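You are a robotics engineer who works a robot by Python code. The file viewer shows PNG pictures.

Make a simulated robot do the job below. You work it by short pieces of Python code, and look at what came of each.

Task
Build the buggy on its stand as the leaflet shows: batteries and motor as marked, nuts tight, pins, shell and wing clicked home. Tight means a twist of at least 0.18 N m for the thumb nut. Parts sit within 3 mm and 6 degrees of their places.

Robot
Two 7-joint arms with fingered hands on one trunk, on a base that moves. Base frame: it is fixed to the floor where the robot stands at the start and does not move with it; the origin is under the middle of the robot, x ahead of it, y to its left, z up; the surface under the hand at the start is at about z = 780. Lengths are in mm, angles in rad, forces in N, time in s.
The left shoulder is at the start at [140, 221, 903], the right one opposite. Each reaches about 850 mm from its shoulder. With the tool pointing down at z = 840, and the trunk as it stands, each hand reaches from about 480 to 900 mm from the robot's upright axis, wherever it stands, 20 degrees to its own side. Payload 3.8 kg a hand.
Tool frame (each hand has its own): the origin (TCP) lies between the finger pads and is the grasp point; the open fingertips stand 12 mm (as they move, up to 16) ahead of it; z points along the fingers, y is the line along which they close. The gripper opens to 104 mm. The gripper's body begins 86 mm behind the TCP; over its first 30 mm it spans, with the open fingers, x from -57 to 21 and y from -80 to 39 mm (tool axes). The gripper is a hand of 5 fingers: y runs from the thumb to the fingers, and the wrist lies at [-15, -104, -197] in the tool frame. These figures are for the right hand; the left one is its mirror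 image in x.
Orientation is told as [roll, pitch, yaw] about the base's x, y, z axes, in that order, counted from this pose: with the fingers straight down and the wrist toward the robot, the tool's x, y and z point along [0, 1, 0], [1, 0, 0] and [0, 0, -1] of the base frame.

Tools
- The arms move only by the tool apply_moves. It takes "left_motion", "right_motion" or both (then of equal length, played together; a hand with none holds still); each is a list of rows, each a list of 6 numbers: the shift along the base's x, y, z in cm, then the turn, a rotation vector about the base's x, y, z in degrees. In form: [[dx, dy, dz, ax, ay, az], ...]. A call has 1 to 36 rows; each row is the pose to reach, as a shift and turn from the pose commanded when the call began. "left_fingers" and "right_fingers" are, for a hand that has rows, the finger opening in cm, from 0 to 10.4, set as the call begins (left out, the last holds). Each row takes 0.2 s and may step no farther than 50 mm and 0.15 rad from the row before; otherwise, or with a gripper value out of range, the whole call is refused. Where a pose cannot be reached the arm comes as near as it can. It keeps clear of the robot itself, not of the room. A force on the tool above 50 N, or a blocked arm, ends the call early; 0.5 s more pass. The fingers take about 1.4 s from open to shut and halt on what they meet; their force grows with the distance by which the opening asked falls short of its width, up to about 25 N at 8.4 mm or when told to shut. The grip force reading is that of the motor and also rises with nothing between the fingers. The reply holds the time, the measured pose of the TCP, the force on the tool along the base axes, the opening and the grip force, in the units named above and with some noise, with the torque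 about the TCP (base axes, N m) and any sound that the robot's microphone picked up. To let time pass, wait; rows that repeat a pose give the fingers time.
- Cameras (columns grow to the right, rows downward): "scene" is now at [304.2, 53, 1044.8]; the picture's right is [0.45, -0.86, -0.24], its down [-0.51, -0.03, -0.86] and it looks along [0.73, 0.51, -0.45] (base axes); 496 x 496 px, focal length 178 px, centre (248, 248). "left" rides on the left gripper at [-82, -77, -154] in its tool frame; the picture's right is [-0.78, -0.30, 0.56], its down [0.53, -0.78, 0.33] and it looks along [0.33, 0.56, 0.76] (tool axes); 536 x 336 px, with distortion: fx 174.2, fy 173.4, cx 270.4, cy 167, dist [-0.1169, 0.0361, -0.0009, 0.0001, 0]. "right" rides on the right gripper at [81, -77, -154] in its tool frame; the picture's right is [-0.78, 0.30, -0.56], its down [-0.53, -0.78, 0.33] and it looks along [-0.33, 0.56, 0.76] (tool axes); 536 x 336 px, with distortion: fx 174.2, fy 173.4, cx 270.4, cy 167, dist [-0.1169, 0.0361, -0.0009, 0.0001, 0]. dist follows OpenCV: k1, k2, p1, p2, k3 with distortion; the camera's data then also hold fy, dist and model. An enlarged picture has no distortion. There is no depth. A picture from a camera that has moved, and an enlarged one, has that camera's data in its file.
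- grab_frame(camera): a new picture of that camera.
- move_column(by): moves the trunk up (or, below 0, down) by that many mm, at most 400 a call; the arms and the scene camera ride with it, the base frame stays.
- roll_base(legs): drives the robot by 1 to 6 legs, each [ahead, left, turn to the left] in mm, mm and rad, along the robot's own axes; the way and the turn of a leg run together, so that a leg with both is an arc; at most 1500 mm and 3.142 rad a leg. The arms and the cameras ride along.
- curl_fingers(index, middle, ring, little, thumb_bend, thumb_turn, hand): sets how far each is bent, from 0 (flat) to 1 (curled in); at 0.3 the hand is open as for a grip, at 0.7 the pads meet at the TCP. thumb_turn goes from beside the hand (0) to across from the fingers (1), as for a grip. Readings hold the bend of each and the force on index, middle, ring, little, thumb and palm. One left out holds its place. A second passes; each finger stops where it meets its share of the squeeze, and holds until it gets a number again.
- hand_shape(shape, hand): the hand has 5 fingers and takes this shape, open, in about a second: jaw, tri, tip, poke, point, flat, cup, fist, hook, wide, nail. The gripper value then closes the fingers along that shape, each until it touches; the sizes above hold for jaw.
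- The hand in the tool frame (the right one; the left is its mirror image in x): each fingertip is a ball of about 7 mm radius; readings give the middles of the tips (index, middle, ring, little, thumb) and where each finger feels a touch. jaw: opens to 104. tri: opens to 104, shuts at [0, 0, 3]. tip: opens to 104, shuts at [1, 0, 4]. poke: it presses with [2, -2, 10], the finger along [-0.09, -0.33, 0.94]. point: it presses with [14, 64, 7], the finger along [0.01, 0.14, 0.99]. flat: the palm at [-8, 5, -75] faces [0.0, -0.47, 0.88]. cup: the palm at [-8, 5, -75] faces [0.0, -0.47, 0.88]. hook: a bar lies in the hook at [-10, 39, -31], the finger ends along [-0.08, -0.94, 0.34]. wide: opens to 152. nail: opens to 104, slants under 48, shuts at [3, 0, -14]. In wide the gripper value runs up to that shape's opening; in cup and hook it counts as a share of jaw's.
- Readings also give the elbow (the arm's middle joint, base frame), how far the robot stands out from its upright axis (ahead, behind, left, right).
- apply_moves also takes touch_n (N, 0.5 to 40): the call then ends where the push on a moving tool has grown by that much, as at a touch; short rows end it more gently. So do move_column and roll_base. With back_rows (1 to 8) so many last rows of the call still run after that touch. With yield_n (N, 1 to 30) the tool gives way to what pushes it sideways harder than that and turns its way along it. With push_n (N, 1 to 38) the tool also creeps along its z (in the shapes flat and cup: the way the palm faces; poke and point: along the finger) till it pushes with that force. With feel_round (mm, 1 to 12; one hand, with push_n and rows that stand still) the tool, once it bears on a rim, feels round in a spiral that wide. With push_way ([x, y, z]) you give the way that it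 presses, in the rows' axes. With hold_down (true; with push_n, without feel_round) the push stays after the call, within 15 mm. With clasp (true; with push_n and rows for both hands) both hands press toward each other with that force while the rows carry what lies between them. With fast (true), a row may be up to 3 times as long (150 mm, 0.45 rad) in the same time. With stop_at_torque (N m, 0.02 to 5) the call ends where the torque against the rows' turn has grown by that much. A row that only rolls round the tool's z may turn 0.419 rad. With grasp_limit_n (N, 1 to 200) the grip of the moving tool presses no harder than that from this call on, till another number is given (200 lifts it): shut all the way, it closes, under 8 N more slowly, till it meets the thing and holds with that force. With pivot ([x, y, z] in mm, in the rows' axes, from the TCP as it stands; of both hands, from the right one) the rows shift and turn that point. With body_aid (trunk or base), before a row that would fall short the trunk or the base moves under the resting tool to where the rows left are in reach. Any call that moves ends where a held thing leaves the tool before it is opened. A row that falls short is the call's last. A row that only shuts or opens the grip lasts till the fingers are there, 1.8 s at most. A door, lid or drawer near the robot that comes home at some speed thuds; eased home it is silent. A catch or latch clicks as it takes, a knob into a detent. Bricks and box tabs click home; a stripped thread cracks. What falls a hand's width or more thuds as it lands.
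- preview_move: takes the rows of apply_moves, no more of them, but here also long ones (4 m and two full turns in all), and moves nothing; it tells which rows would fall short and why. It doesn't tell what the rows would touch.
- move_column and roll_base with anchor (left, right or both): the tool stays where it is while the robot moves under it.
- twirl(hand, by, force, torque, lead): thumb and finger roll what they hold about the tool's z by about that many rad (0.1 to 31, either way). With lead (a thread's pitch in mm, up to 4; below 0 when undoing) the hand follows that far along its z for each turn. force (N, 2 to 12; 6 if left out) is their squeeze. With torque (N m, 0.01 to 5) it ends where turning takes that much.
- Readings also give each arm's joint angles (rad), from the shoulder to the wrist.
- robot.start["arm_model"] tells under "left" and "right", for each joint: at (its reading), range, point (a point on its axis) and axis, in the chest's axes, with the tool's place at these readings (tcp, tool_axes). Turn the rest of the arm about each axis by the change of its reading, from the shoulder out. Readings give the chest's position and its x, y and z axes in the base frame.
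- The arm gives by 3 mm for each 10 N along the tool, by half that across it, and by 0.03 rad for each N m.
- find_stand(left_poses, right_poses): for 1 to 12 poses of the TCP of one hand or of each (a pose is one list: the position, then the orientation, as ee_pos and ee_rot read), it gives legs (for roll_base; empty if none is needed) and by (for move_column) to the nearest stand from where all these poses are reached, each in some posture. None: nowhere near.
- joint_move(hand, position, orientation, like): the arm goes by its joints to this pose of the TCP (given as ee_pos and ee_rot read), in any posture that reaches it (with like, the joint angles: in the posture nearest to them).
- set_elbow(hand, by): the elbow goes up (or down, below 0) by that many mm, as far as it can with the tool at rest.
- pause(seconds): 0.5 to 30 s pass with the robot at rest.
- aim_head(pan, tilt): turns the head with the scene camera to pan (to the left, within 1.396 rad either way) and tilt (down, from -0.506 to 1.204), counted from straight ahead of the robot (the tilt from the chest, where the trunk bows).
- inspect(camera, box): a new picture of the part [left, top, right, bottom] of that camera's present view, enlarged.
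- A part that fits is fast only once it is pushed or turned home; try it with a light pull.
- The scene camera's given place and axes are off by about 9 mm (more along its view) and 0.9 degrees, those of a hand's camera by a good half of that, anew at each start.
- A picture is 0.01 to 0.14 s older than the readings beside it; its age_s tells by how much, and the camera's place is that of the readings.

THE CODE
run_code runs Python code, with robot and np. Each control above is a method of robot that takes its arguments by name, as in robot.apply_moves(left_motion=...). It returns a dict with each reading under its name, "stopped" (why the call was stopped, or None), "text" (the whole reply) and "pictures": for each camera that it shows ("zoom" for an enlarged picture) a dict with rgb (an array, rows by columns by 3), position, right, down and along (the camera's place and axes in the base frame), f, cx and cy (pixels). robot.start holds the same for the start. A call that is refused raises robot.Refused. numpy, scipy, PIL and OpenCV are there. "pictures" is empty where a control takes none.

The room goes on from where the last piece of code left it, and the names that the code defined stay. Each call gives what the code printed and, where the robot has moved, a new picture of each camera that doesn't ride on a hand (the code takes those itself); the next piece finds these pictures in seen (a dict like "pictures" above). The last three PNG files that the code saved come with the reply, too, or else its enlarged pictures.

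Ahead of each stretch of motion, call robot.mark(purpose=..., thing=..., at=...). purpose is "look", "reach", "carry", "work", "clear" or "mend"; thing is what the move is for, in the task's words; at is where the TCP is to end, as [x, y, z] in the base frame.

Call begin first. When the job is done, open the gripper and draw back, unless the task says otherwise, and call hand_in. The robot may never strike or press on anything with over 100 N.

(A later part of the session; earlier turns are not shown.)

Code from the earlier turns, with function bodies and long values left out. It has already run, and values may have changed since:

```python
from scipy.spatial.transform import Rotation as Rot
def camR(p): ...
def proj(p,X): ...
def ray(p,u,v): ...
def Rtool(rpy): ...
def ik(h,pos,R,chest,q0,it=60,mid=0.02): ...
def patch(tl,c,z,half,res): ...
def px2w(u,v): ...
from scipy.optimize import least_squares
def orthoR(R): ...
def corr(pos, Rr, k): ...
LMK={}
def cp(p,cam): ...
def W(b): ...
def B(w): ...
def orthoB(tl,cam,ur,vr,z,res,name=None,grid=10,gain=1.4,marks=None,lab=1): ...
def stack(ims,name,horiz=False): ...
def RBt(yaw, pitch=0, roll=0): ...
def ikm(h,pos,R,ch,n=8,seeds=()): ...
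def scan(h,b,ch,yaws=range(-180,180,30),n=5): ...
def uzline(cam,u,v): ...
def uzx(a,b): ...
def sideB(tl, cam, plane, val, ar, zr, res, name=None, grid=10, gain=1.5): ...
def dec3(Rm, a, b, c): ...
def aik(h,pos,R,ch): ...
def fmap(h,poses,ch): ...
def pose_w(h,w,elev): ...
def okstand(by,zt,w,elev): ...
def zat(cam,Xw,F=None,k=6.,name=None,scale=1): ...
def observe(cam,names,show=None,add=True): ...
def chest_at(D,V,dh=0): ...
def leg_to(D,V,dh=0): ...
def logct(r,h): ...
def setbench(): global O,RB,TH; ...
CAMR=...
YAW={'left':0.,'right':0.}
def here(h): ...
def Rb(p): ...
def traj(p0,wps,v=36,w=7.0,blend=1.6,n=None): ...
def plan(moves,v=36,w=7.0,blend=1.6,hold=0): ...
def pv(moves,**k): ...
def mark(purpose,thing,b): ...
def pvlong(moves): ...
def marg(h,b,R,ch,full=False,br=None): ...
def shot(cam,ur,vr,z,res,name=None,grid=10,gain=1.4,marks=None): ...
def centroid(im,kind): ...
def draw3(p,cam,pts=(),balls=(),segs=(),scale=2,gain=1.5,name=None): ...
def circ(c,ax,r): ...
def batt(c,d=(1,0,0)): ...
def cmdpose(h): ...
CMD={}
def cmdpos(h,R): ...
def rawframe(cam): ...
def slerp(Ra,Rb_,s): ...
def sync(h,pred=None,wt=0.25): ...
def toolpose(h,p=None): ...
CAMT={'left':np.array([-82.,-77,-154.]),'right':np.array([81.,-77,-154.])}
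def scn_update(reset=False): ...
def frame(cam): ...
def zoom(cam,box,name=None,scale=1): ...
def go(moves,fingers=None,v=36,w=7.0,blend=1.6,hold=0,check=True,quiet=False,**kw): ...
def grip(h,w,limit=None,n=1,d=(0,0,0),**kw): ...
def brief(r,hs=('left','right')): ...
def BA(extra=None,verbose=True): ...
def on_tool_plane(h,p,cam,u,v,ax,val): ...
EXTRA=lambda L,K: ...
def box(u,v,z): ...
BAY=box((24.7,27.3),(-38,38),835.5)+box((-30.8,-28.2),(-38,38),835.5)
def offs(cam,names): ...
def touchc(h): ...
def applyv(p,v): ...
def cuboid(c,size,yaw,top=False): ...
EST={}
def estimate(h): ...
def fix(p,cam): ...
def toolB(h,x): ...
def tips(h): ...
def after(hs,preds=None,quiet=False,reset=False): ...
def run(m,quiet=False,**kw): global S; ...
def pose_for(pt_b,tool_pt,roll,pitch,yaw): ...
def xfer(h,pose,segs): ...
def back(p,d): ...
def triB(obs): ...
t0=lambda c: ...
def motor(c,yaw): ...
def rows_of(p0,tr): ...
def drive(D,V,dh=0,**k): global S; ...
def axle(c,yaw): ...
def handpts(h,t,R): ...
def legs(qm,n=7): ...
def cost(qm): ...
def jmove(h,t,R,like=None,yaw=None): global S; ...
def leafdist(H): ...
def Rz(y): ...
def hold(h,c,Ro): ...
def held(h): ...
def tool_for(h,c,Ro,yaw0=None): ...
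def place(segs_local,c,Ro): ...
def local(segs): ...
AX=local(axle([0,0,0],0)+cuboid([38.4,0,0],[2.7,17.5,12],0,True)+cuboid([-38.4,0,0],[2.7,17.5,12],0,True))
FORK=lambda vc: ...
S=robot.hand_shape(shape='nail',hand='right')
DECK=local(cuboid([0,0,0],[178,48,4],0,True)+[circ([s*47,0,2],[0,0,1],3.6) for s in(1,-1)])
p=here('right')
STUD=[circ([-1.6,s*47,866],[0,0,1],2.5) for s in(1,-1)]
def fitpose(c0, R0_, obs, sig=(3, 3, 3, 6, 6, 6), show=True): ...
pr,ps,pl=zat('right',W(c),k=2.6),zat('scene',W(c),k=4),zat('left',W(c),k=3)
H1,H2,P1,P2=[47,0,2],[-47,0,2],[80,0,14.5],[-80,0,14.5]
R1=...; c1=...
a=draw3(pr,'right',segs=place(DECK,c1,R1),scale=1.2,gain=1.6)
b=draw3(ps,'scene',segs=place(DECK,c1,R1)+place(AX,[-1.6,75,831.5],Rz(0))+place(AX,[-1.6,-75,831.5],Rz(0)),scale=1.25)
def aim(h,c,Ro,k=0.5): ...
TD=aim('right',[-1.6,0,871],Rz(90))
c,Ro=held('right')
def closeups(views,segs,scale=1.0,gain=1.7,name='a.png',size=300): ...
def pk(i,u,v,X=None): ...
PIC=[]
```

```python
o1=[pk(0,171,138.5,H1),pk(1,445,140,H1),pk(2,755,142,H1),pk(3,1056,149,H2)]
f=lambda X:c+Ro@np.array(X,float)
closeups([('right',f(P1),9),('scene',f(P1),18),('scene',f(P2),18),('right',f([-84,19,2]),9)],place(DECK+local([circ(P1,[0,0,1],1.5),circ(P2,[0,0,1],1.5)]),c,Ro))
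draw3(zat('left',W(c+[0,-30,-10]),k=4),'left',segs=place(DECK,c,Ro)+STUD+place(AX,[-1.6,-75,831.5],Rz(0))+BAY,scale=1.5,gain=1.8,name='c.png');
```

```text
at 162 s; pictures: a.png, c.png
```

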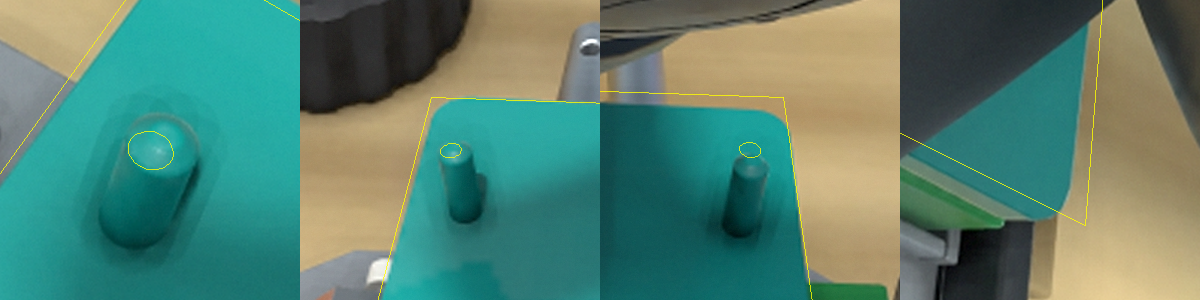

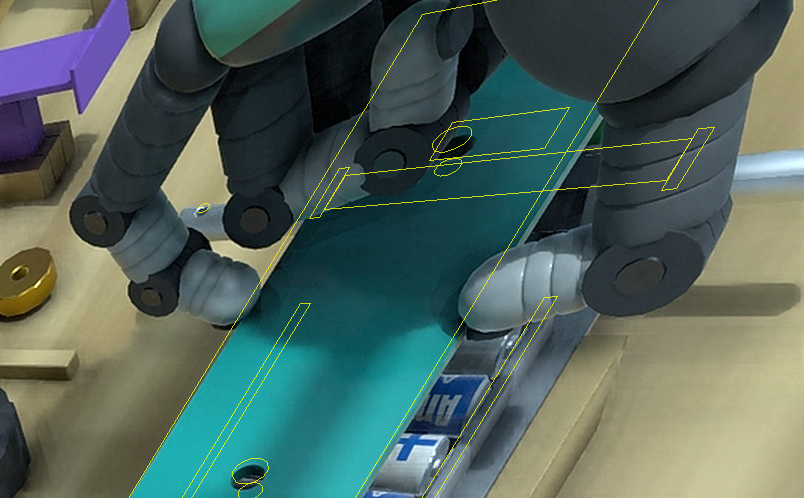

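```python
P1,P2=[80,0,15.2],[-80,0,15.2]
pl=zat('left',W(c+[0,-30,-10]),k=4)
c1,R1=fitpose(c,Ro,o1+[pk(0,162,137,P1),pk(1,455,150,P1),pk(2,751,160,P2),(pl,'left',1.5,(456,145),H2),pk(3,1070,228,[-89,24,2])])
print([(c1+R1@np.array(X)).round(1) for X in(H1,H2)])
```

```text
fit [ -1.3  -0.7 868.7] delta [ 0.2 -0.1 -1.9  0.   1.3 -0.8] res [0.4 0.5 0.2 0.1 0.3 0.3 0.2 0.6 0.6]
[array([ -0.7,  46.3, 870.8]), array([ -1.8, -47.7, 870.7])]
at 162 s; pictures: 1458_zoom.png
```

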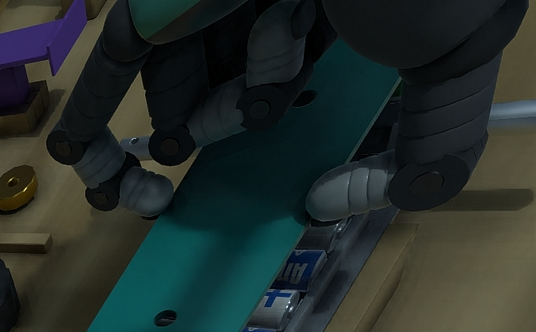

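```python
hold('right',c1,R1)
p=here('right');dp=np.array([-0.35,0.7,0,0,0,0.7])
go({'right':[p+dp,p+dp+[0,0,-20,0,0,0]]},v=2.2,blend=0.5,touch_n=2)
c,Ro=held('right');print(c)
draw3(zat('scene',W(c),k=5),'scene',segs=place(DECK,c,Ro)+STUD,scale=1.6,name='b.png');
```

```text
t 164.5 stopped=stopped in row 11 (right hand): the force on the tool changed by as much as was asked; the commanded pose now lies on the row's line, as far along as the tool got
 right B[-1.2, -1.8, 845.3] F[0.3, -0.5, 1.0] T[-0.04, 0.03, -0.03] w42.1 g8.8 ff[7.7, 0.0, 0.0, 0.0, 8.1] q[2.2, 0.5, -2.0, 2.1, -2.1, 1.2, -1.3]
 right_touch: [[-3.6, 24.2, -8.6], -, -, -, [-0.9, -24.9, -6.2]] | stopped in row 11 (right hand): the force on the tool changed by as much as was asked; the commanded pose now lies on the row's line, as far along as the tool got
  cmd right [-1.8, -0.2, 844.5, 6.5, -0.5, 0.3] est-cmd [0.3, -1.1, 0.2] tips [0.5, 27.9, -14.5] [1.8, -28.9, -14.3]
[ -1.64454593  -0.65829176 851.01961716]
at 165 s; pictures: scene, b.png
```

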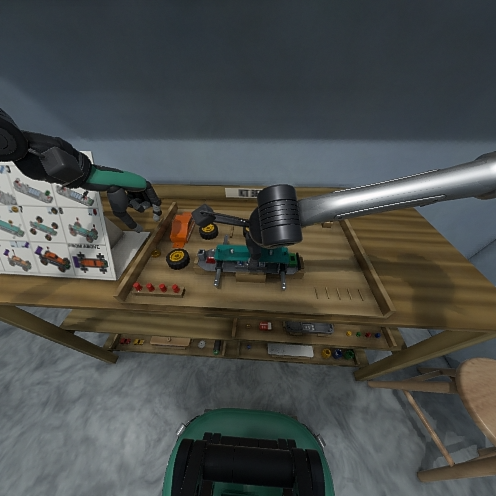

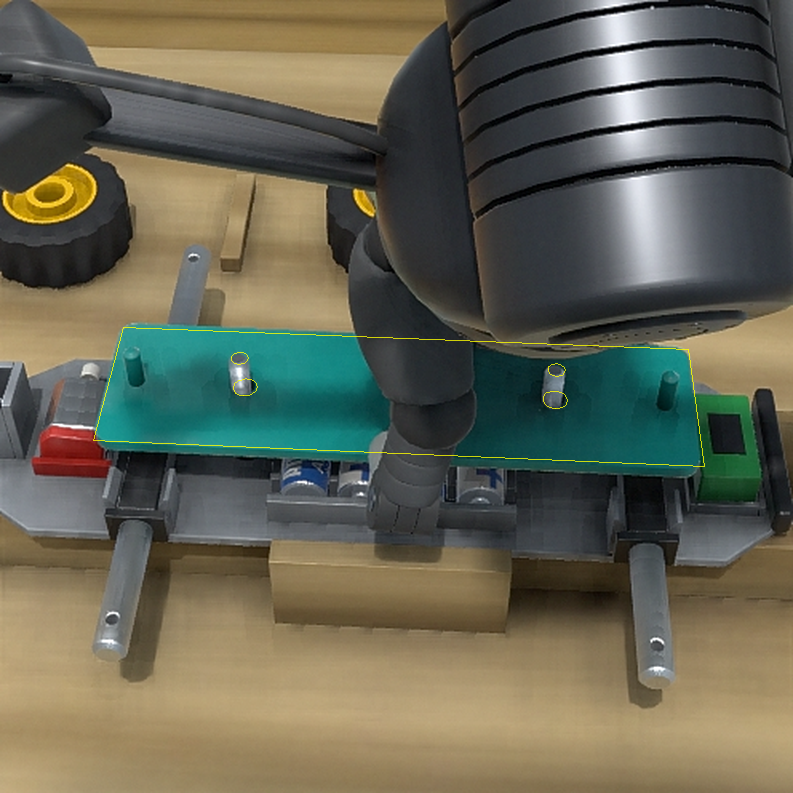

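```python
mark('clear','deck',[-20,-215,915])
grip('right',58,d=(0,0,2),n=2,quiet=True)
p=here('right');N2=B(LMK['n2']);N1=B(LMK['n1']);print(N1,N2)
GN=pose_for([N2[0],N2[1],801.7],[0,0,3.5],0,0,0)
mark('reach','thumb nut',GN)
go({'right':[p+[0,0,40,0,0,0],[-10,-120,915,3,0,10],[-15,-215,915,0,0,15]],'left':[[25,262,900,0,0,-10],GN+[0,0,50,0,0,0],GN+[0,0,20,0,0,0]]},fingers={'left':33},v=30)
NUT=local([circ([0,0,6],[0,0,1],12),circ([0,0,6],[0,0,1],3),circ([0,0,-6],[0,0,1],12)])
draw3(zat('left',W(N2+[0,0,5]),k=5),'left',balls=[(x,7) for x in tips('left')],segs=place(NUT,N2-[0,0,6],np.eye(3)),scale=1.3,gain=1.8,name='a.png')
draw3(zat('scene',W([0,0,850]),k=5),'scene',segs=place(DECK,[-1.6,0,851.5],Rz(90))+STUD,scale=1.4,name='b.png')
draw3(zat('right',W([-1.6,-47,860]),k=14),'right',segs=STUD,scale=1,name='c.png');
```

```text
[154.1237112  -86.68225695 804.97860397] [ 29.1337291  272.58456547 804.97869197]
t 168.0 stopped=None
 left B[27.7, 273.2, 826.8] F[-0.3, -0.0, -0.3] T[-0.0, -0.01, -0.01] w31.1 g0.0 ff[0.1, 0.0, 0.1, 0.0, 0.1] q[2.3, 1.4, -2.2, 2.2, 1.1, -1.0, 1.0]
 right B[-15.3, -216.6, 917.9] F[-0.4, 0.2, -0.2] T[-0.0, -0.02, 0.02] w58.3 g0.2 ff[0.2, 0.1, 0.1, 0.0, 0.1] q[2.5, 1.3, -2.0, 2.3, -1.8, 1.1, -2.4]
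  cmd left [28.1, 272.4, 826.5, -0.0, 0.0, 0.0] est-cmd [-0.3, 0.5, 0.0] tips [0.0, 24.0, 3.9] [-0.1, -24.3, 3.2]
  cmd right [-15.0, -215.0, 915.1, 0.1, 0.0, 15.0] est-cmd [-0.3, -1.1, 1.3] tips [-0.5, 35.7, -5.9] [0.0, -37.3, -6.8]
at 168 s; pictures: scene, a.png, b.png, c.png
```

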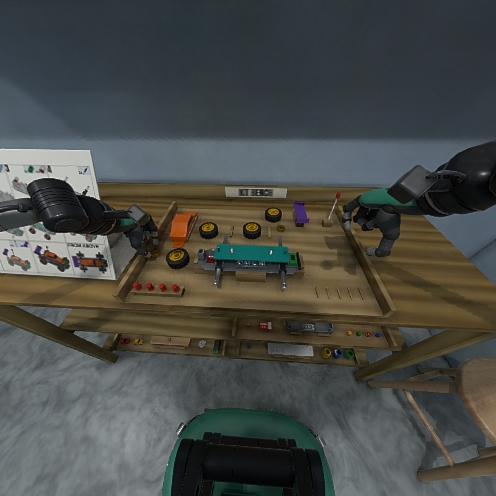

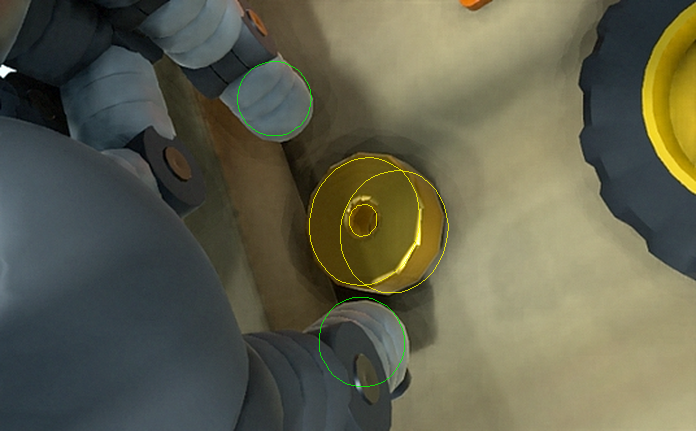

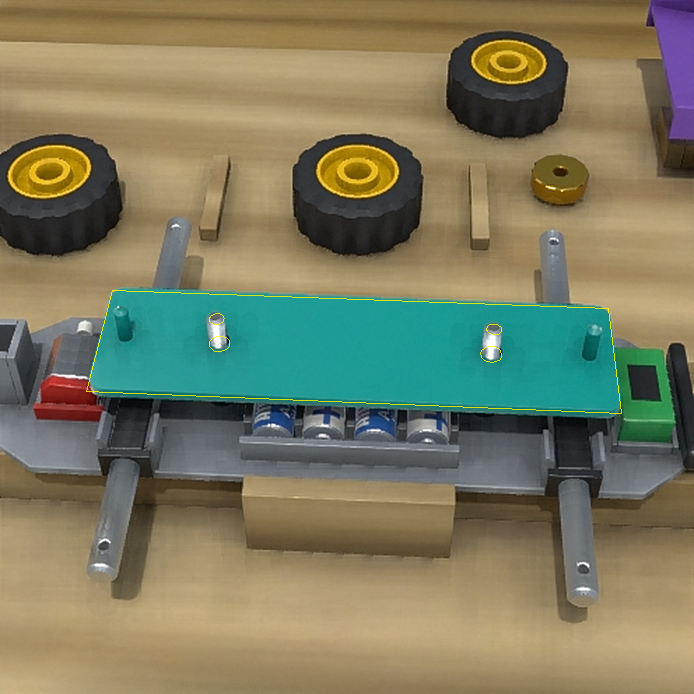

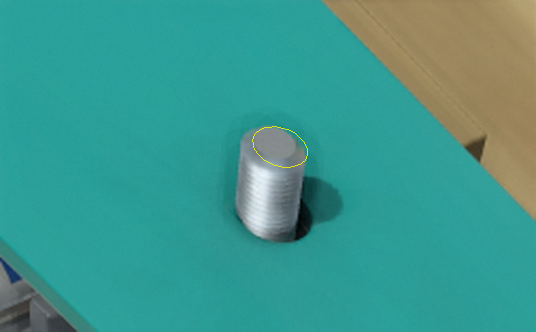

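```python
go({'left':[GN+[0.2,-0.2,0.2,0,0,0]]},v=10,blend=1,quiet=True)
grip('left',0,limit=8,n=2)
assert S['left_finger forces'][4]>2.5
hold('left',N2-[0,0,6],np.eye(3))
TN=tool_for('left',[-1.6,47,875],Rz(0));print(TN)
mark('carry','thumb nut',TN)
p=here('left')
go({'left':[p+[0,0,25,0,0,0],[20,240,880,0,0,0],TN+[0,25,22,0,0,0],TN+[0,0,12,0,0,0],TN]},v=30)
c,Ro=held('left');print(c)
closeups([('left',c-[0,0,4],8),('right',c-[0,0,4],12),('scene',c-[0,0,4],16)],place(NUT,c,Ro)+STUD,size=400)
```

```text
t 170.6 stopped=None
 left B[28.8, 271.4, 805.2] F[-0.6, 0.4, 1.2] T[-0.01, -0.05, -0.01] w17.1 g8.0 ff[9.0, 0.1, 0.1, 0.0, 7.6] q[2.3, 1.3, -2.2, 2.1, 1.0, -0.9, 1.0]
 left_mean force: [0.07, 0.47, 1.41] | left_touch: [[-0.1, 12.4, 6.6], -, -, -, [-0.9, -13.4, 3.2]] | right_mean force: [0.18, 0.07, 0.13]
  cmd left [29.4, 272.2, 805.3, -0.0, -0.0, -0.0] est-cmd [0.0, -0.6, 0.1] tips [-0.8, 16.2, 4.9] [-0.2, -18.0, 2.9]
[ -1.30841978  46.00405841 881.41243148  -0.08669077  -0.03705184   0.00362871]
t 173.4 stopped=None
 left B[-2.1, 45.9, 881.8] F[0.9, 0.0, -0.4] T[0.02, 0.03, -0.03] w18.2 g7.8 ff[8.0, 0.1, 0.0, 0.1, 7.9] q[2.3, 0.7, -1.9, 2.2, 1.2, -1.3, 1.6]
 left_touch: [[-0.1, 12.6, 3.6], -, -, -, [-1.5, -13.4, 2.8]]
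  cmd left [-1.3, 46.2, 881.4, -0.1, -0.0, 0.0] est-cmd [-0.2, -0.3, 0.3] tips [-2.0, 15.4, 4.3] [-0.2, -18.0, 2.9]
[ -1.7814245   46.87000646 875.28270386]
at 173 s; pictures: scene, a.png
```

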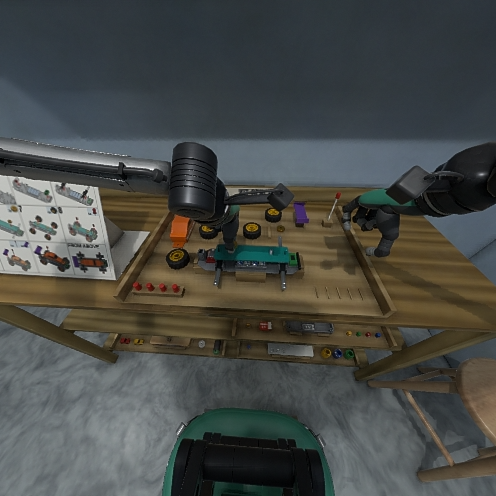

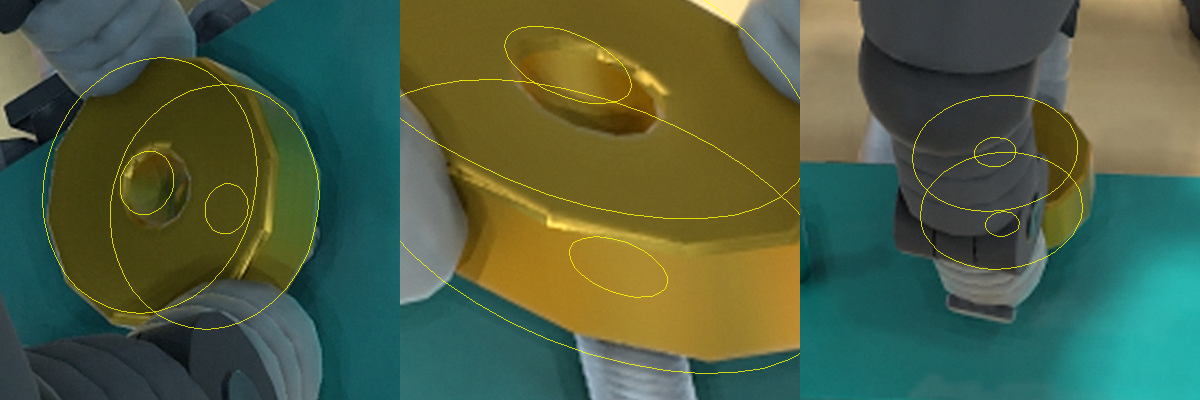

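```python
c1,R1=fitpose(c,Ro,[pk(0,157,185,[0,0,6]),pk(1,593,91,[0,0,6])],sig=(3,3,3,.01,.01,.01))
NUT=local([circ([0,0,6],[0,0,1],11.7),circ([0,0,6],[0,0,1],3.6),circ([0,0,-4],[0,0,1],12.2)])
STUD=[circ([-1.6,s*47,z],[0,0,1],r) for s in(1,-1) for z,r in((866,2.2),(853.5,3))]
closeups([('left',c-[0,0,4],7),('right',c-[0,0,6],7),('scene',c-[0,0,4],16)],place(NUT,c1,R1)+STUD,size=410)
```

```text
fit [ -1.3  46.6 873.6] delta [ 0.4 -0.3 -1.7  0.   0.  -0. ] res [0.4 0.4]
at 173 s; pictures: a.png
```

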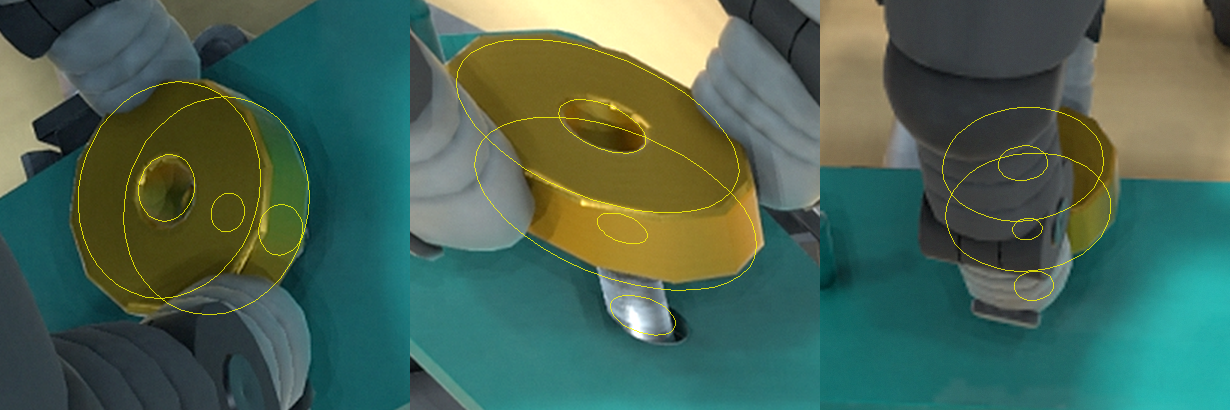

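```python
hold('left',c1,R1)
p=here('left');dp=np.array([-0.2,0.5,0,0,0,0])
go({'left':[p+dp,p+dp+[0,0,-16,0,0,0]]},v=2,blend=0.5,touch_n=2)
c,Ro=held('left');print(c)
closeups([('left',c-[0,0,4],7),('right',c-[0,0,6],7),('scene',c-[0,0,4],16)],place(NUT,c,Ro)+STUD,size=410)
```

```text
t 175.9 stopped=stopped in row 10 (left hand): the force on the tool changed by as much as was asked; the commanded pose now lies on the row's line, as far along as the tool got
 left B[-1.9, 46.0, 869.4] F[-0.4, 1.4, 0.0] T[0.04, -0.03, 0.0] w18.1 g8.1 ff[7.8, 0.0, 0.0, 0.1, 7.9] q[2.2, 0.7, -1.9, 2.2, 1.1, -1.3, 1.6]
 left_touch: [[-0.4, 12.6, 3.8], -, -, -, [-1.4, -13.3, 2.5]] | stopped in row 10 (left hand): the force on the tool changed by as much as was asked; the commanded pose now lies on the row's line, as far along as the tool got
  cmd left [-1.5, 46.9, 868.9, -0.1, -0.0, 0.0] est-cmd [-0.3, -0.3, 0.3] tips [-2.0, 15.4, 4.3] [-0.2, -18.0, 2.9]
[ -1.68712321  47.33015329 861.12801269]
at 176 s; pictures: scene, a.png
```

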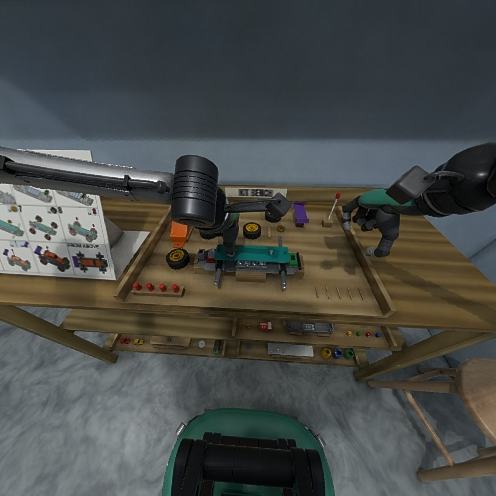

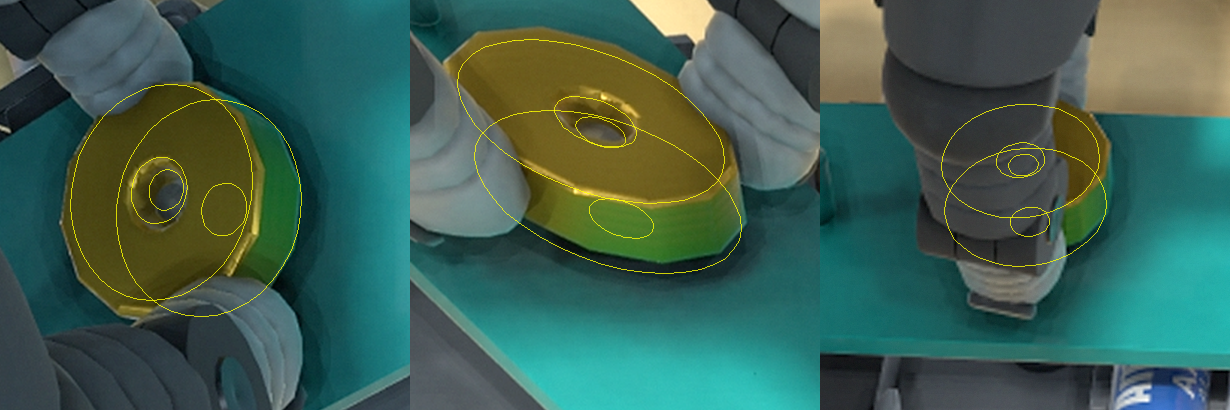

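```python
mark('work','thumb nut',here('left')-[0,0,3,0,0,0])
def nutview(v,name='a.png'):
    c=np.array([-1.6,v,859.5]);closeups([('left',c,7),('right',c,7),('scene',c,16)],place(NUT,c-[0,0,2],np.eye(3))+STUD,size=410,name=name)
S=robot.twirl(hand='left',by=6.3,force=6,torque=0.12,lead=1.0);after(['left'])
nutview(47)
```

```text
t 198.3 stopped=None
 left B[-1.9, 47.2, 869.8] F[-0.1, -0.2, 0.9] T[0.03, -0.01, -0.02] w27.0 g0.0 ff[0.0, 0.0, 0.0, 0.0, 0.0] q[2.2, 0.7, -1.9, 2.2, 1.1, -1.3, 1.6]
 fingers rolled: 6.301 | strokes: 11
  cmd left [-1.1, 46.6, 867.7, -0.1, -0.0, -0.0] est-cmd [-0.3, -0.0, 0.7] tips [-0.7, 19.5, 4.2] [-1.4, -22.3, 2.4]
at 198 s; pictures: scene, a.png
```

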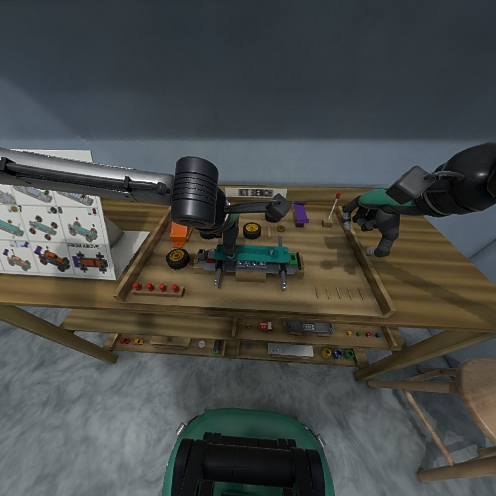

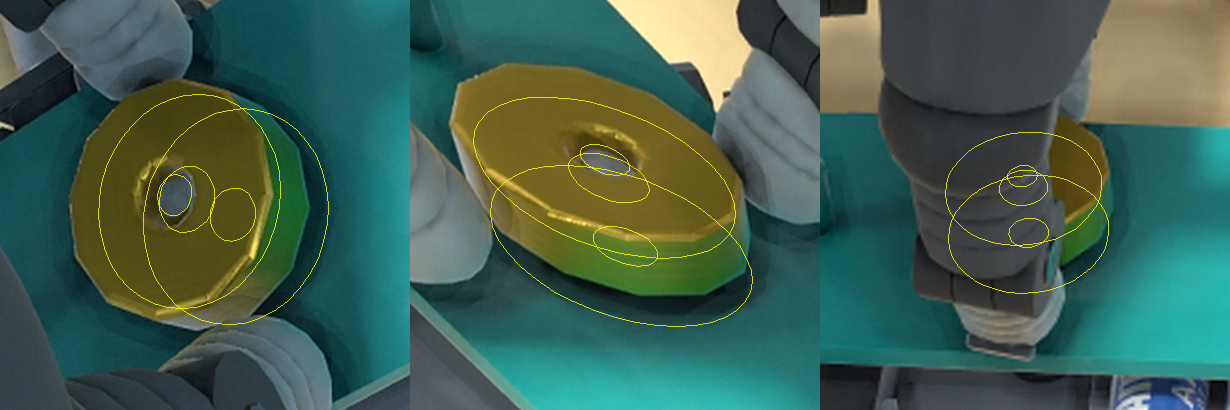

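```python
S=robot.twirl(hand='left',by=17,force=7,torque=0.12,lead=0.9);after(['left'])
nutview(47)
```

```text
t 254.0 stopped=None
 left B[-2.1, 46.4, 868.4] F[0.7, 0.3, 0.6] T[0.01, -0.01, -0.02] w29.6 g0.0 ff[0.0, 0.0, 0.1, 0.0, 0.0] q[2.2, 0.7, -1.9, 2.2, 1.1, -1.3, 1.6]
 left_mean force: [1.17, 0.51, -0.1] | right_mean force: [-0.21, -0.01, -0.1] | fingers rolled: 16.965 | strokes: 27
  cmd left [-1.5, 46.9, 867.0, -0.1, 0.0, 0.0] est-cmd [-0.6, -0.5, 0.3] tips [-1.0, 21.5, 4.2] [0.0, -23.5, 2.9]
at 254 s; pictures: scene, a.png
```

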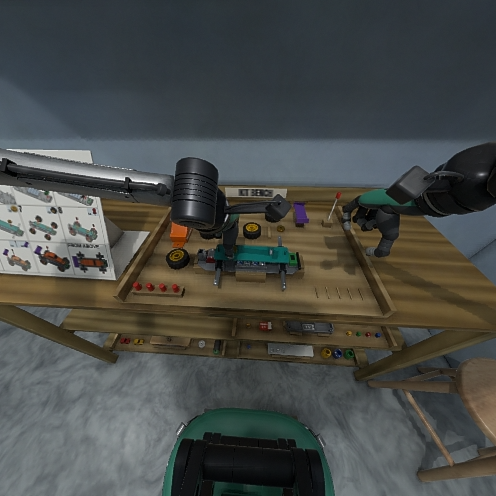

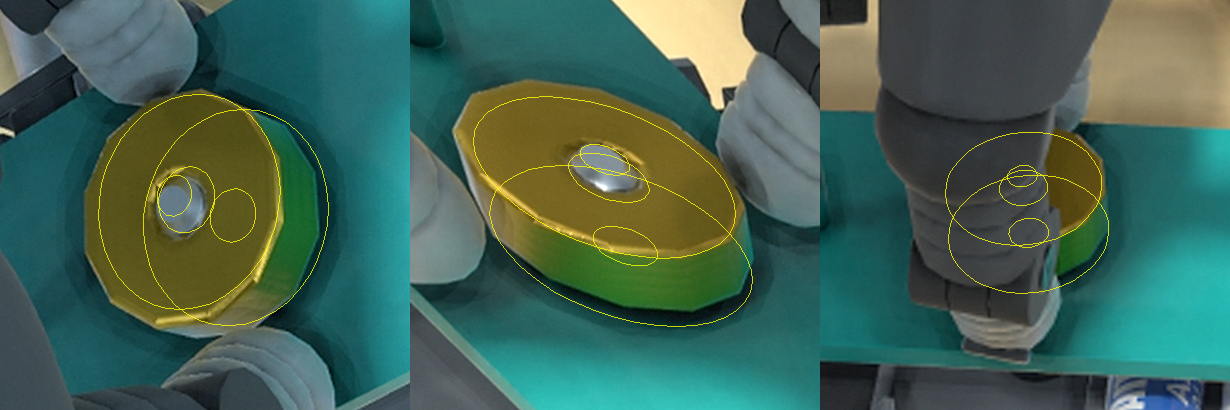

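```python
S=robot.twirl(hand='left',by=12,force=7,torque=0.12,lead=0.8);after(['left'])
nutview(47)
```

```text
t 284.1 stopped=the grip shut on nothing
 left B[0.2, 45.8, 877.3] F[-0.8, 0.1, 2.1] T[0.05, 0.01, -0.04] w0.1 g9.2 ff[0.0, 0.0, 0.0, 0.1, 0.0] q[2.1, 0.9, -1.8, 2.0, 1.7, -0.8, 0.1]
 left_mean force: [-0.02, 0.07, 1.86] | right_mean force: [-0.13, 0.1, -0.02] | fingers rolled: 5.096 | strokes: 8 | stopped: the grip shut on nothing
  cmd left [0.7, 45.6, 877.1, 0.2, -0.2, -59.2] est-cmd [-0.8, 0.3, -0.1] tips [-1.7, 2.9, 4.3] [-0.5, -7.0, 3.4]
at 285 s; pictures: scene, a.png
```

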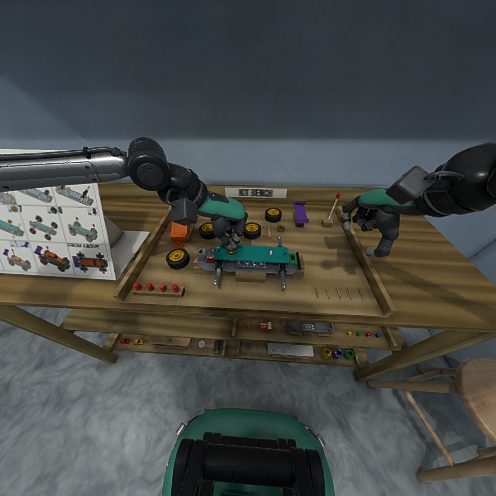

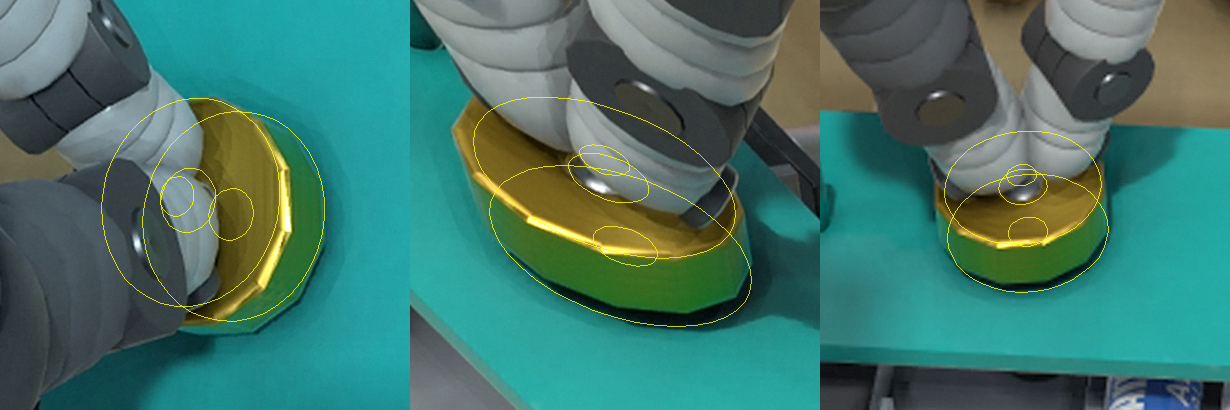

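```python
YAW['left']=-59;mark('mend','thumb nut',[-1.6,47,865])
p=here('left')
G=pose_for([-1.6,47,868],[-0.6,-0.7,3.5],0,0,25)
go({'left':[p+[0,0,4,0,0,0],G+[0,0,9,0,0,-25],G+[0,0,7,0,0,0]]},fingers={'left':34},w=8)
go({'left':[G+[0,0,-10,0,0,0]]},v=2.5,blend=0.5,touch_n=1.5)
print([B(x).round(1) for x in tips('left')]);nutview(47)
```

```text
t 287.5 stopped=None
 left B[-0.2, 48.2, 878.5] F[-0.7, 0.6, 0.3] T[-0.04, -0.0, -0.03] w32.1 g0.0 ff[0.1, 0.0, 0.1, 0.1, 0.0] q[2.2, 0.5, -1.8, 2.1, 1.2, -1.6, 2.0]
  cmd left [-1.3, 48.0, 878.5, -0.0, -0.0, 25.0] est-cmd [0.3, 0.1, -0.2] tips [-0.3, 23.7, 3.5] [0.1, -25.1, 2.6]
t 289.6 stopped=stopped in row 8 (left hand): the force on the tool changed by as much as was asked; the commanded pose now lies on the row's line, as far along as the tool got
 left B[-0.6, 47.8, 866.1] F[0.3, 0.9, -0.8] T[0.03, 0.0, 0.0] w34.3 g0.1 ff[0.0, 0.0, 0.0, 0.0, 0.0] q[2.2, 0.5, -1.8, 2.1, 1.2, -1.6, 2.0]
 stopped in row 8 (left hand): the force on the tool changed by as much as was asked; the commanded pose now lies on the row's line, as far along as the tool got
  cmd left [-1.4, 48.2, 865.2, 0.0, -0.1, 25.0] est-cmd [0.2, -0.3, 0.5] tips [0.0, 22.9, 3.0] [0.1, -25.1, 2.6]
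[array([ 19.5,  57.5, 862.7]), array([-24. ,  37.4, 863. ])]
at 290 s; pictures: scene, a.png
```

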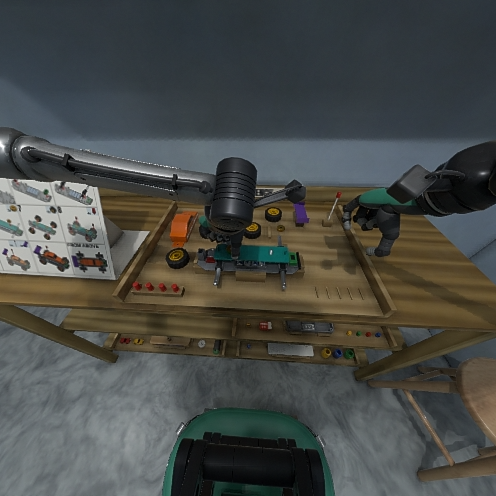

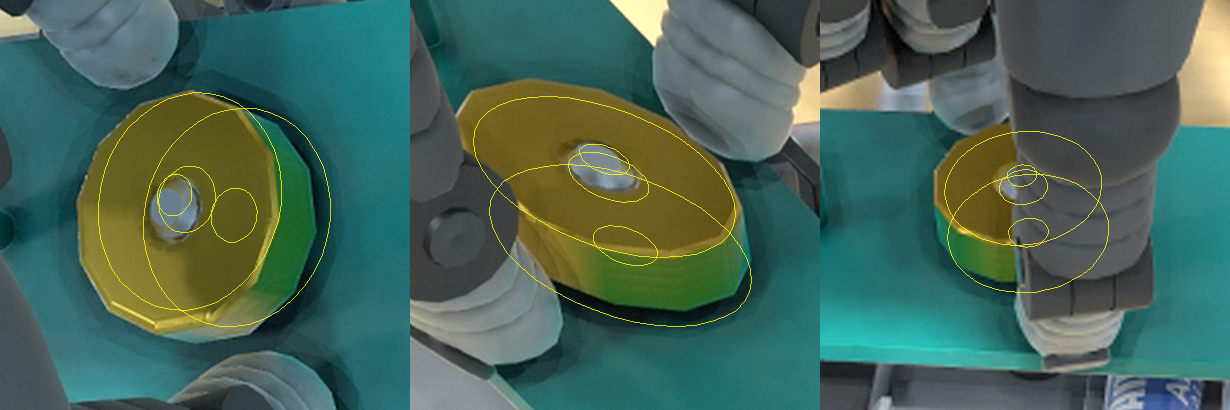

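```python
grip('left',34,n=2,d=(0.3,0,-2.3))
grip('left',0,limit=13,n=3)
print([B(x).round(1) for x in tips('left')]);nutview(47)
```

```text
t 290.2 stopped=None
 left B[-1.3, 47.8, 865.1] F[-0.6, 1.0, 5.9] T[0.08, -0.09, 0.02] w32.3 g0.0 ff[4.1, 0.1, 0.0, 0.0, 0.3] q[2.2, 0.5, -1.9, 2.1, 1.2, -1.6, 2.0]
 left_touch: [[0.5, 25.7, 11.9], -, -, -, -]
  cmd left [-1.1, 48.2, 862.8, 0.0, -0.1, 25.0] est-cmd [-0.0, -0.2, 1.9] tips [-0.9, 23.7, 4.1] [1.6, -25.9, 2.5]
t 291.3 stopped=None
 left B[0.5, 48.7, 865.4] F[4.1, 0.6, 6.2] T[0.04, -0.12, 0.02] w17.8 g6.4 ff[8.7, 0.0, 0.0, 0.0, 0.0] q[2.2, 0.5, -1.8, 2.1, 1.2, -1.6, 2.0]
 left_mean force: [1.19, 0.83, 5.68] | left_touch: [[-3.0, 15.0, 10.9], -, -, -, -] | right_mean force: [0.3, 0.04, 0.05]
  cmd left [-0.9, 48.2, 863.0, 0.0, -0.1, 25.0] est-cmd [1.7, -0.0, 3.0] tips [-0.5, 14.3, 5.0] [0.1, -24.8, 2.7]
[array([ 14.1,  53.8, 861.2]), array([-21.6,  37.8, 863.1])]
at 291 s; pictures: scene, a.png
```

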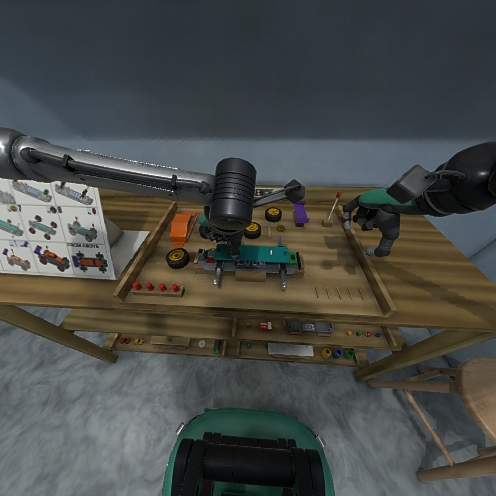

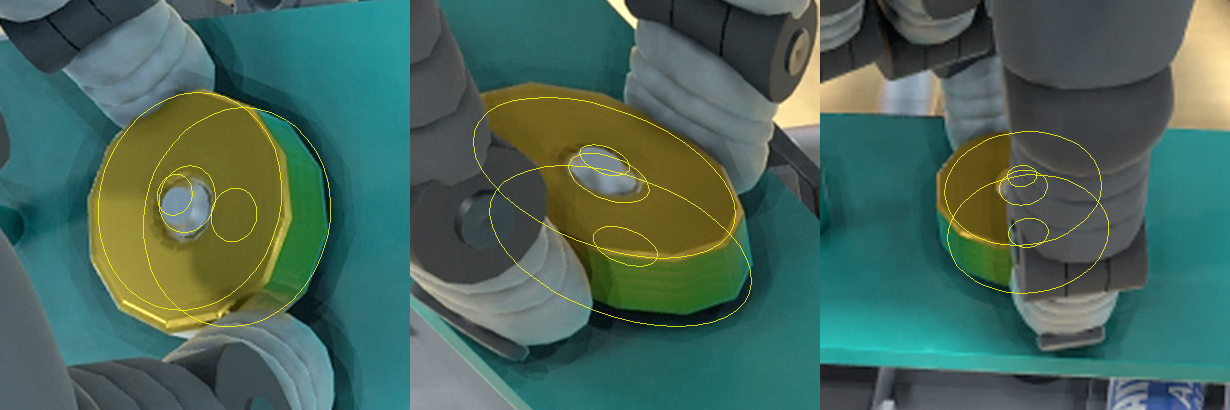

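```python
p=here('left')
go({'left':[p+[0.3,0.1,1.0,0,-4,0]]},fingers={'left':0},v=2,w=2,blend=1,hold=5,grasp_limit_n=13)
print([B(x).round(1) for x in tips('left')]);nutview(47)
```

```text
t 293.3 stopped=None
 left B[-0.8, 47.9, 866.8] F[2.0, 0.5, 4.1] T[-0.13, 0.17, 0.01] w16.7 g13.3 ff[14.2, 0.1, 0.0, 0.1, 18.1] q[2.2, 0.5, -1.9, 2.1, 1.1, -1.6, 2.0]
 left_mean force: [0.92, 0.85, 4.97] | left_touch: [[-2.3, 10.2, 4.2], -, -, -, [-1.7, -18.4, 7.6]] | right_mean force: [-0.06, -0.08, -0.41]
  cmd left [-0.6, 48.3, 863.9, 0.0, -4.1, 25.0] est-cmd [-0.1, -1.0, 2.4] tips [-1.9, 14.1, 4.5] [-1.5, -18.9, 3.4]
[array([ 13.1,  51.7, 862.7]), array([-16.9,  38.1, 861.6])]
at 293 s; pictures: scene, a.png
```

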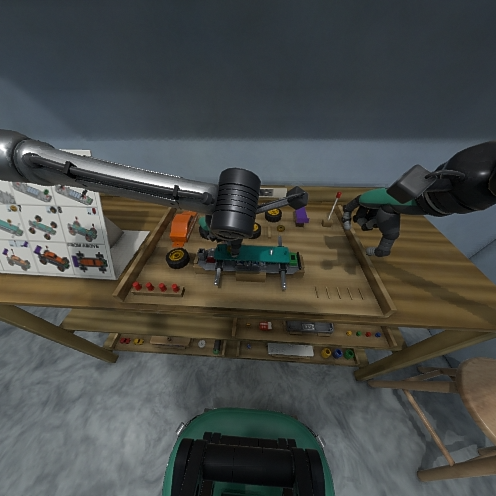

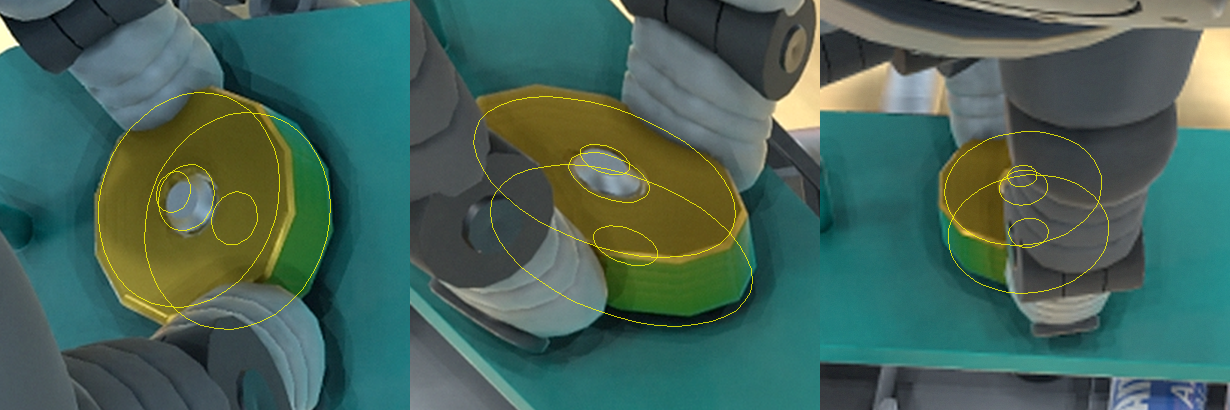

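```python
def turn_about(h,axis_b,deg,step=3,dz=0,**kw):
    t,R=CMD[h];c=W([axis_b[0],axis_b[1],0])-(EST[h][0]-t);n=int(np.ceil(abs(deg)/step));rows=[]
    for i in range(1,n+1):
        a=deg*i/n;d=Rz(a)@(t-c)+c-t;d[2]=dz*min(1,i/2);rows.append([float(x) for x in np.r_[d/10,0,0,a]])
    run({h+'_motion':rows},**kw);YAW[h]=here(h)[5]
mark('work','thumb nut',[-1.6,47,865])
turn_about('left',[-1.8,46.3],-60,step=2.5,dz=0.8,stop_at_torque=0.24)
nutview(47)
```

```text
t 297.1 stopped=stopped in row 9 (left hand): the torque grew by the amount asked; the commanded pose is now the measured one
 left B[1.0, 47.3, 867.1] F[1.7, 0.3, 1.3] T[-0.05, 0.08, 0.27] w14.6 g13.2 ff[15.4, 0.0, 0.0, 0.0, 18.6] q[2.2, 0.7, -1.9, 2.2, 1.0, -1.4, 1.7]
 left_touch: [[-0.5, 10.6, 5.2], -, -, -, [-1.2, -17.2, 4.9]] | stopped in row 9 (left hand): the torque grew by the amount asked; the commanded pose is now the measured one
  cmd left [0.2, 47.9, 866.2, -0.2, -3.8, 4.8] est-cmd [0.3, -0.6, 0.7] tips [0.0, 14.1, 5.3] [-2.6, -19.9, 2.9]
at 297 s; pictures: scene, a.png
```

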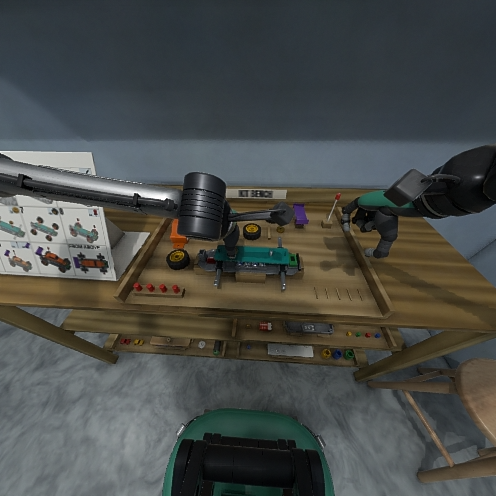

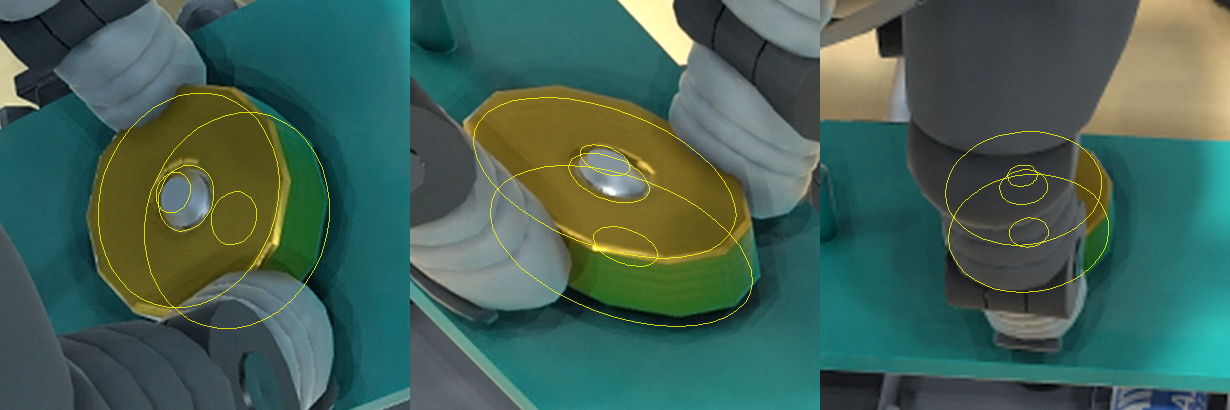

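```python
def nutang(cam,v,z=863.8):
    I=shot(cam,[-20,17],[v-18.5,v+18.5],z,10,grid=0,gain=1.8);return I
A0=nutang('right',47)
p=here('left')
go({'left':[p+[0,0,0.4,0,2.0,-2.5]]},v=1,w=1,blend=0.6)
turn_about('left',[-1.8,46.3],-6,step=1.5,stop_at_torque=0.07)
stack([A0,nutang('right',47)],'a.png',True)
```

```text
t 298.1 stopped=None
 left B[1.5, 47.0, 866.8] F[2.0, -0.9, -2.3] T[-0.0, -0.06, 0.2] w14.6 g13.1 ff[15.6, 0.0, 0.1, 0.0, 13.2] q[2.2, 0.7, -1.9, 2.2, 1.0, -1.3, 1.6]
 left_touch: [[-0.7, 10.1, 4.8], -, -, -, [1.0, -14.5, 3.6]]
  cmd left [0.3, 47.8, 866.7, -0.2, -1.8, 2.3] est-cmd [0.6, -0.6, 0.1] tips [0.0, 14.1, 5.3] [0.7, -20.2, 3.7]
t 299.2 stopped=None
 left B[1.5, 47.0, 866.8] F[2.7, -0.9, -1.5] T[0.02, -0.02, 0.27] w14.8 g12.9 ff[16.4, 0.1, 0.0, 0.0, 13.6] q[2.2, 0.7, -1.9, 2.2, 1.0, -1.3, 1.5]
 left_touch: [[-0.2, 10.6, 5.1], -, -, -, [0.5, -14.4, 3.1]]
  cmd left [0.4, 47.4, 866.7, -0.2, -1.8, -3.7] est-cmd [0.6, -0.5, -0.2] tips [0.0, 14.1, 5.3] [0.7, -20.2, 3.7]
at 299 s; pictures: scene, a.png
```

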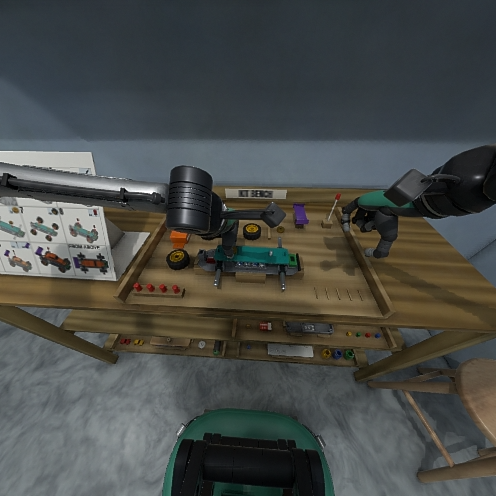

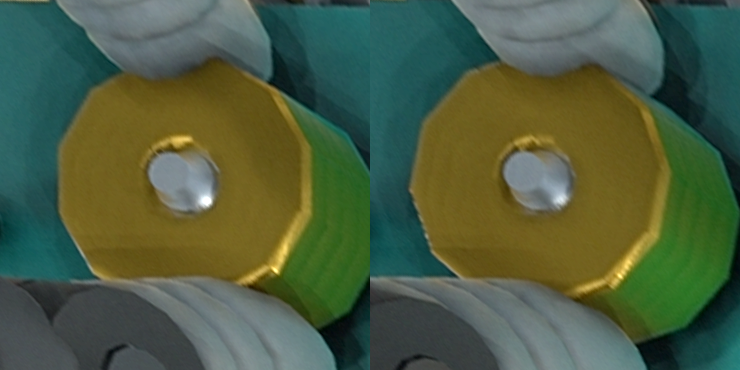

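```python
HIST={'left':[],'right':[]}
def estimate(h):
    p=rawframe(h);t,R=CMD[h];Rc=orthoR(camR(p)).T@CAMR[h].T;Re=Rtool(S[h+'_ee_rot']);Rm=slerp(Rc,Re,.5)
    tm=(np.array(p['position'])-Rm@CAMT[h]+np.array(S[h+'_ee_pos']))/2
    H=HIST[h]
    if H and (np.linalg.norm(H[-1][2]-t)>0.01 or np.linalg.norm(tm-np.mean([x[0] for x in H],0))>3.5): H.clear()
    if not H or np.any(H[-1][0]!=tm): H.append((tm,Rm,t.copy()))
    n=len(H);tm=np.mean([x[0] for x in H],0);Rm=orthoR(np.mean([x[1] for x in H],0))
    w=n*1.5/(n*1.5+1) if np.linalg.norm(tm-t)<3.5 and np.linalg.norm(S[h+'_ft_force'])<4 else 1.0
    EST[h]=(t+w*(tm-t),slerp(R,Rm,max(w,0.7)))
mark('clear','thumb nut',[0,47,900])
grip('left',36,d=(0,0,0.3),n=2,quiet=True)
NUT=local([circ([0,0,5.2],[0,0,1],12.6),circ([0,0,5.2],[0,0,1],3.8),circ([0,0,-3.8],[0,0,1],13)])
NC=np.array([153.4,-86.3,798.0])
GN=pose_for([NC[0],NC[1],801.2],[0,-0.3,3.5],0,-2,-15)
mark('reach','thumb nut',GN)
p=here('left')
go({'left':[p+[0,0,28,0,0,0],[110,-50,895,0,-2,-12],GN+[-4,3,50,0,0,0],GN+[0,0,20,0,0,0]]},v=30)
closeups([('left',NC,5),('right',NC,12),('scene',NC,16)],place(NUT,NC,np.eye(3)),size=400)
```

```text
t 303.6 stopped=None
 left B[152.7, -86.5, 825.3] F[-0.8, 0.6, -0.1] T[-0.02, -0.01, 0.02] w36.1 g0.1 ff[0.1, 0.0, 0.0, 0.0, 0.1] q[2.0, 0.2, -1.8, 1.3, 1.1, -1.0, 1.1]
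  cmd left [153.5, -86.3, 824.9, 0.0, -2.1, -15.0] est-cmd [-0.2, -0.2, 0.3] tips [-0.8, 25.2, 4.5] [0.2, -26.6, 3.5]
at 304 s; pictures: scene, a.png
```

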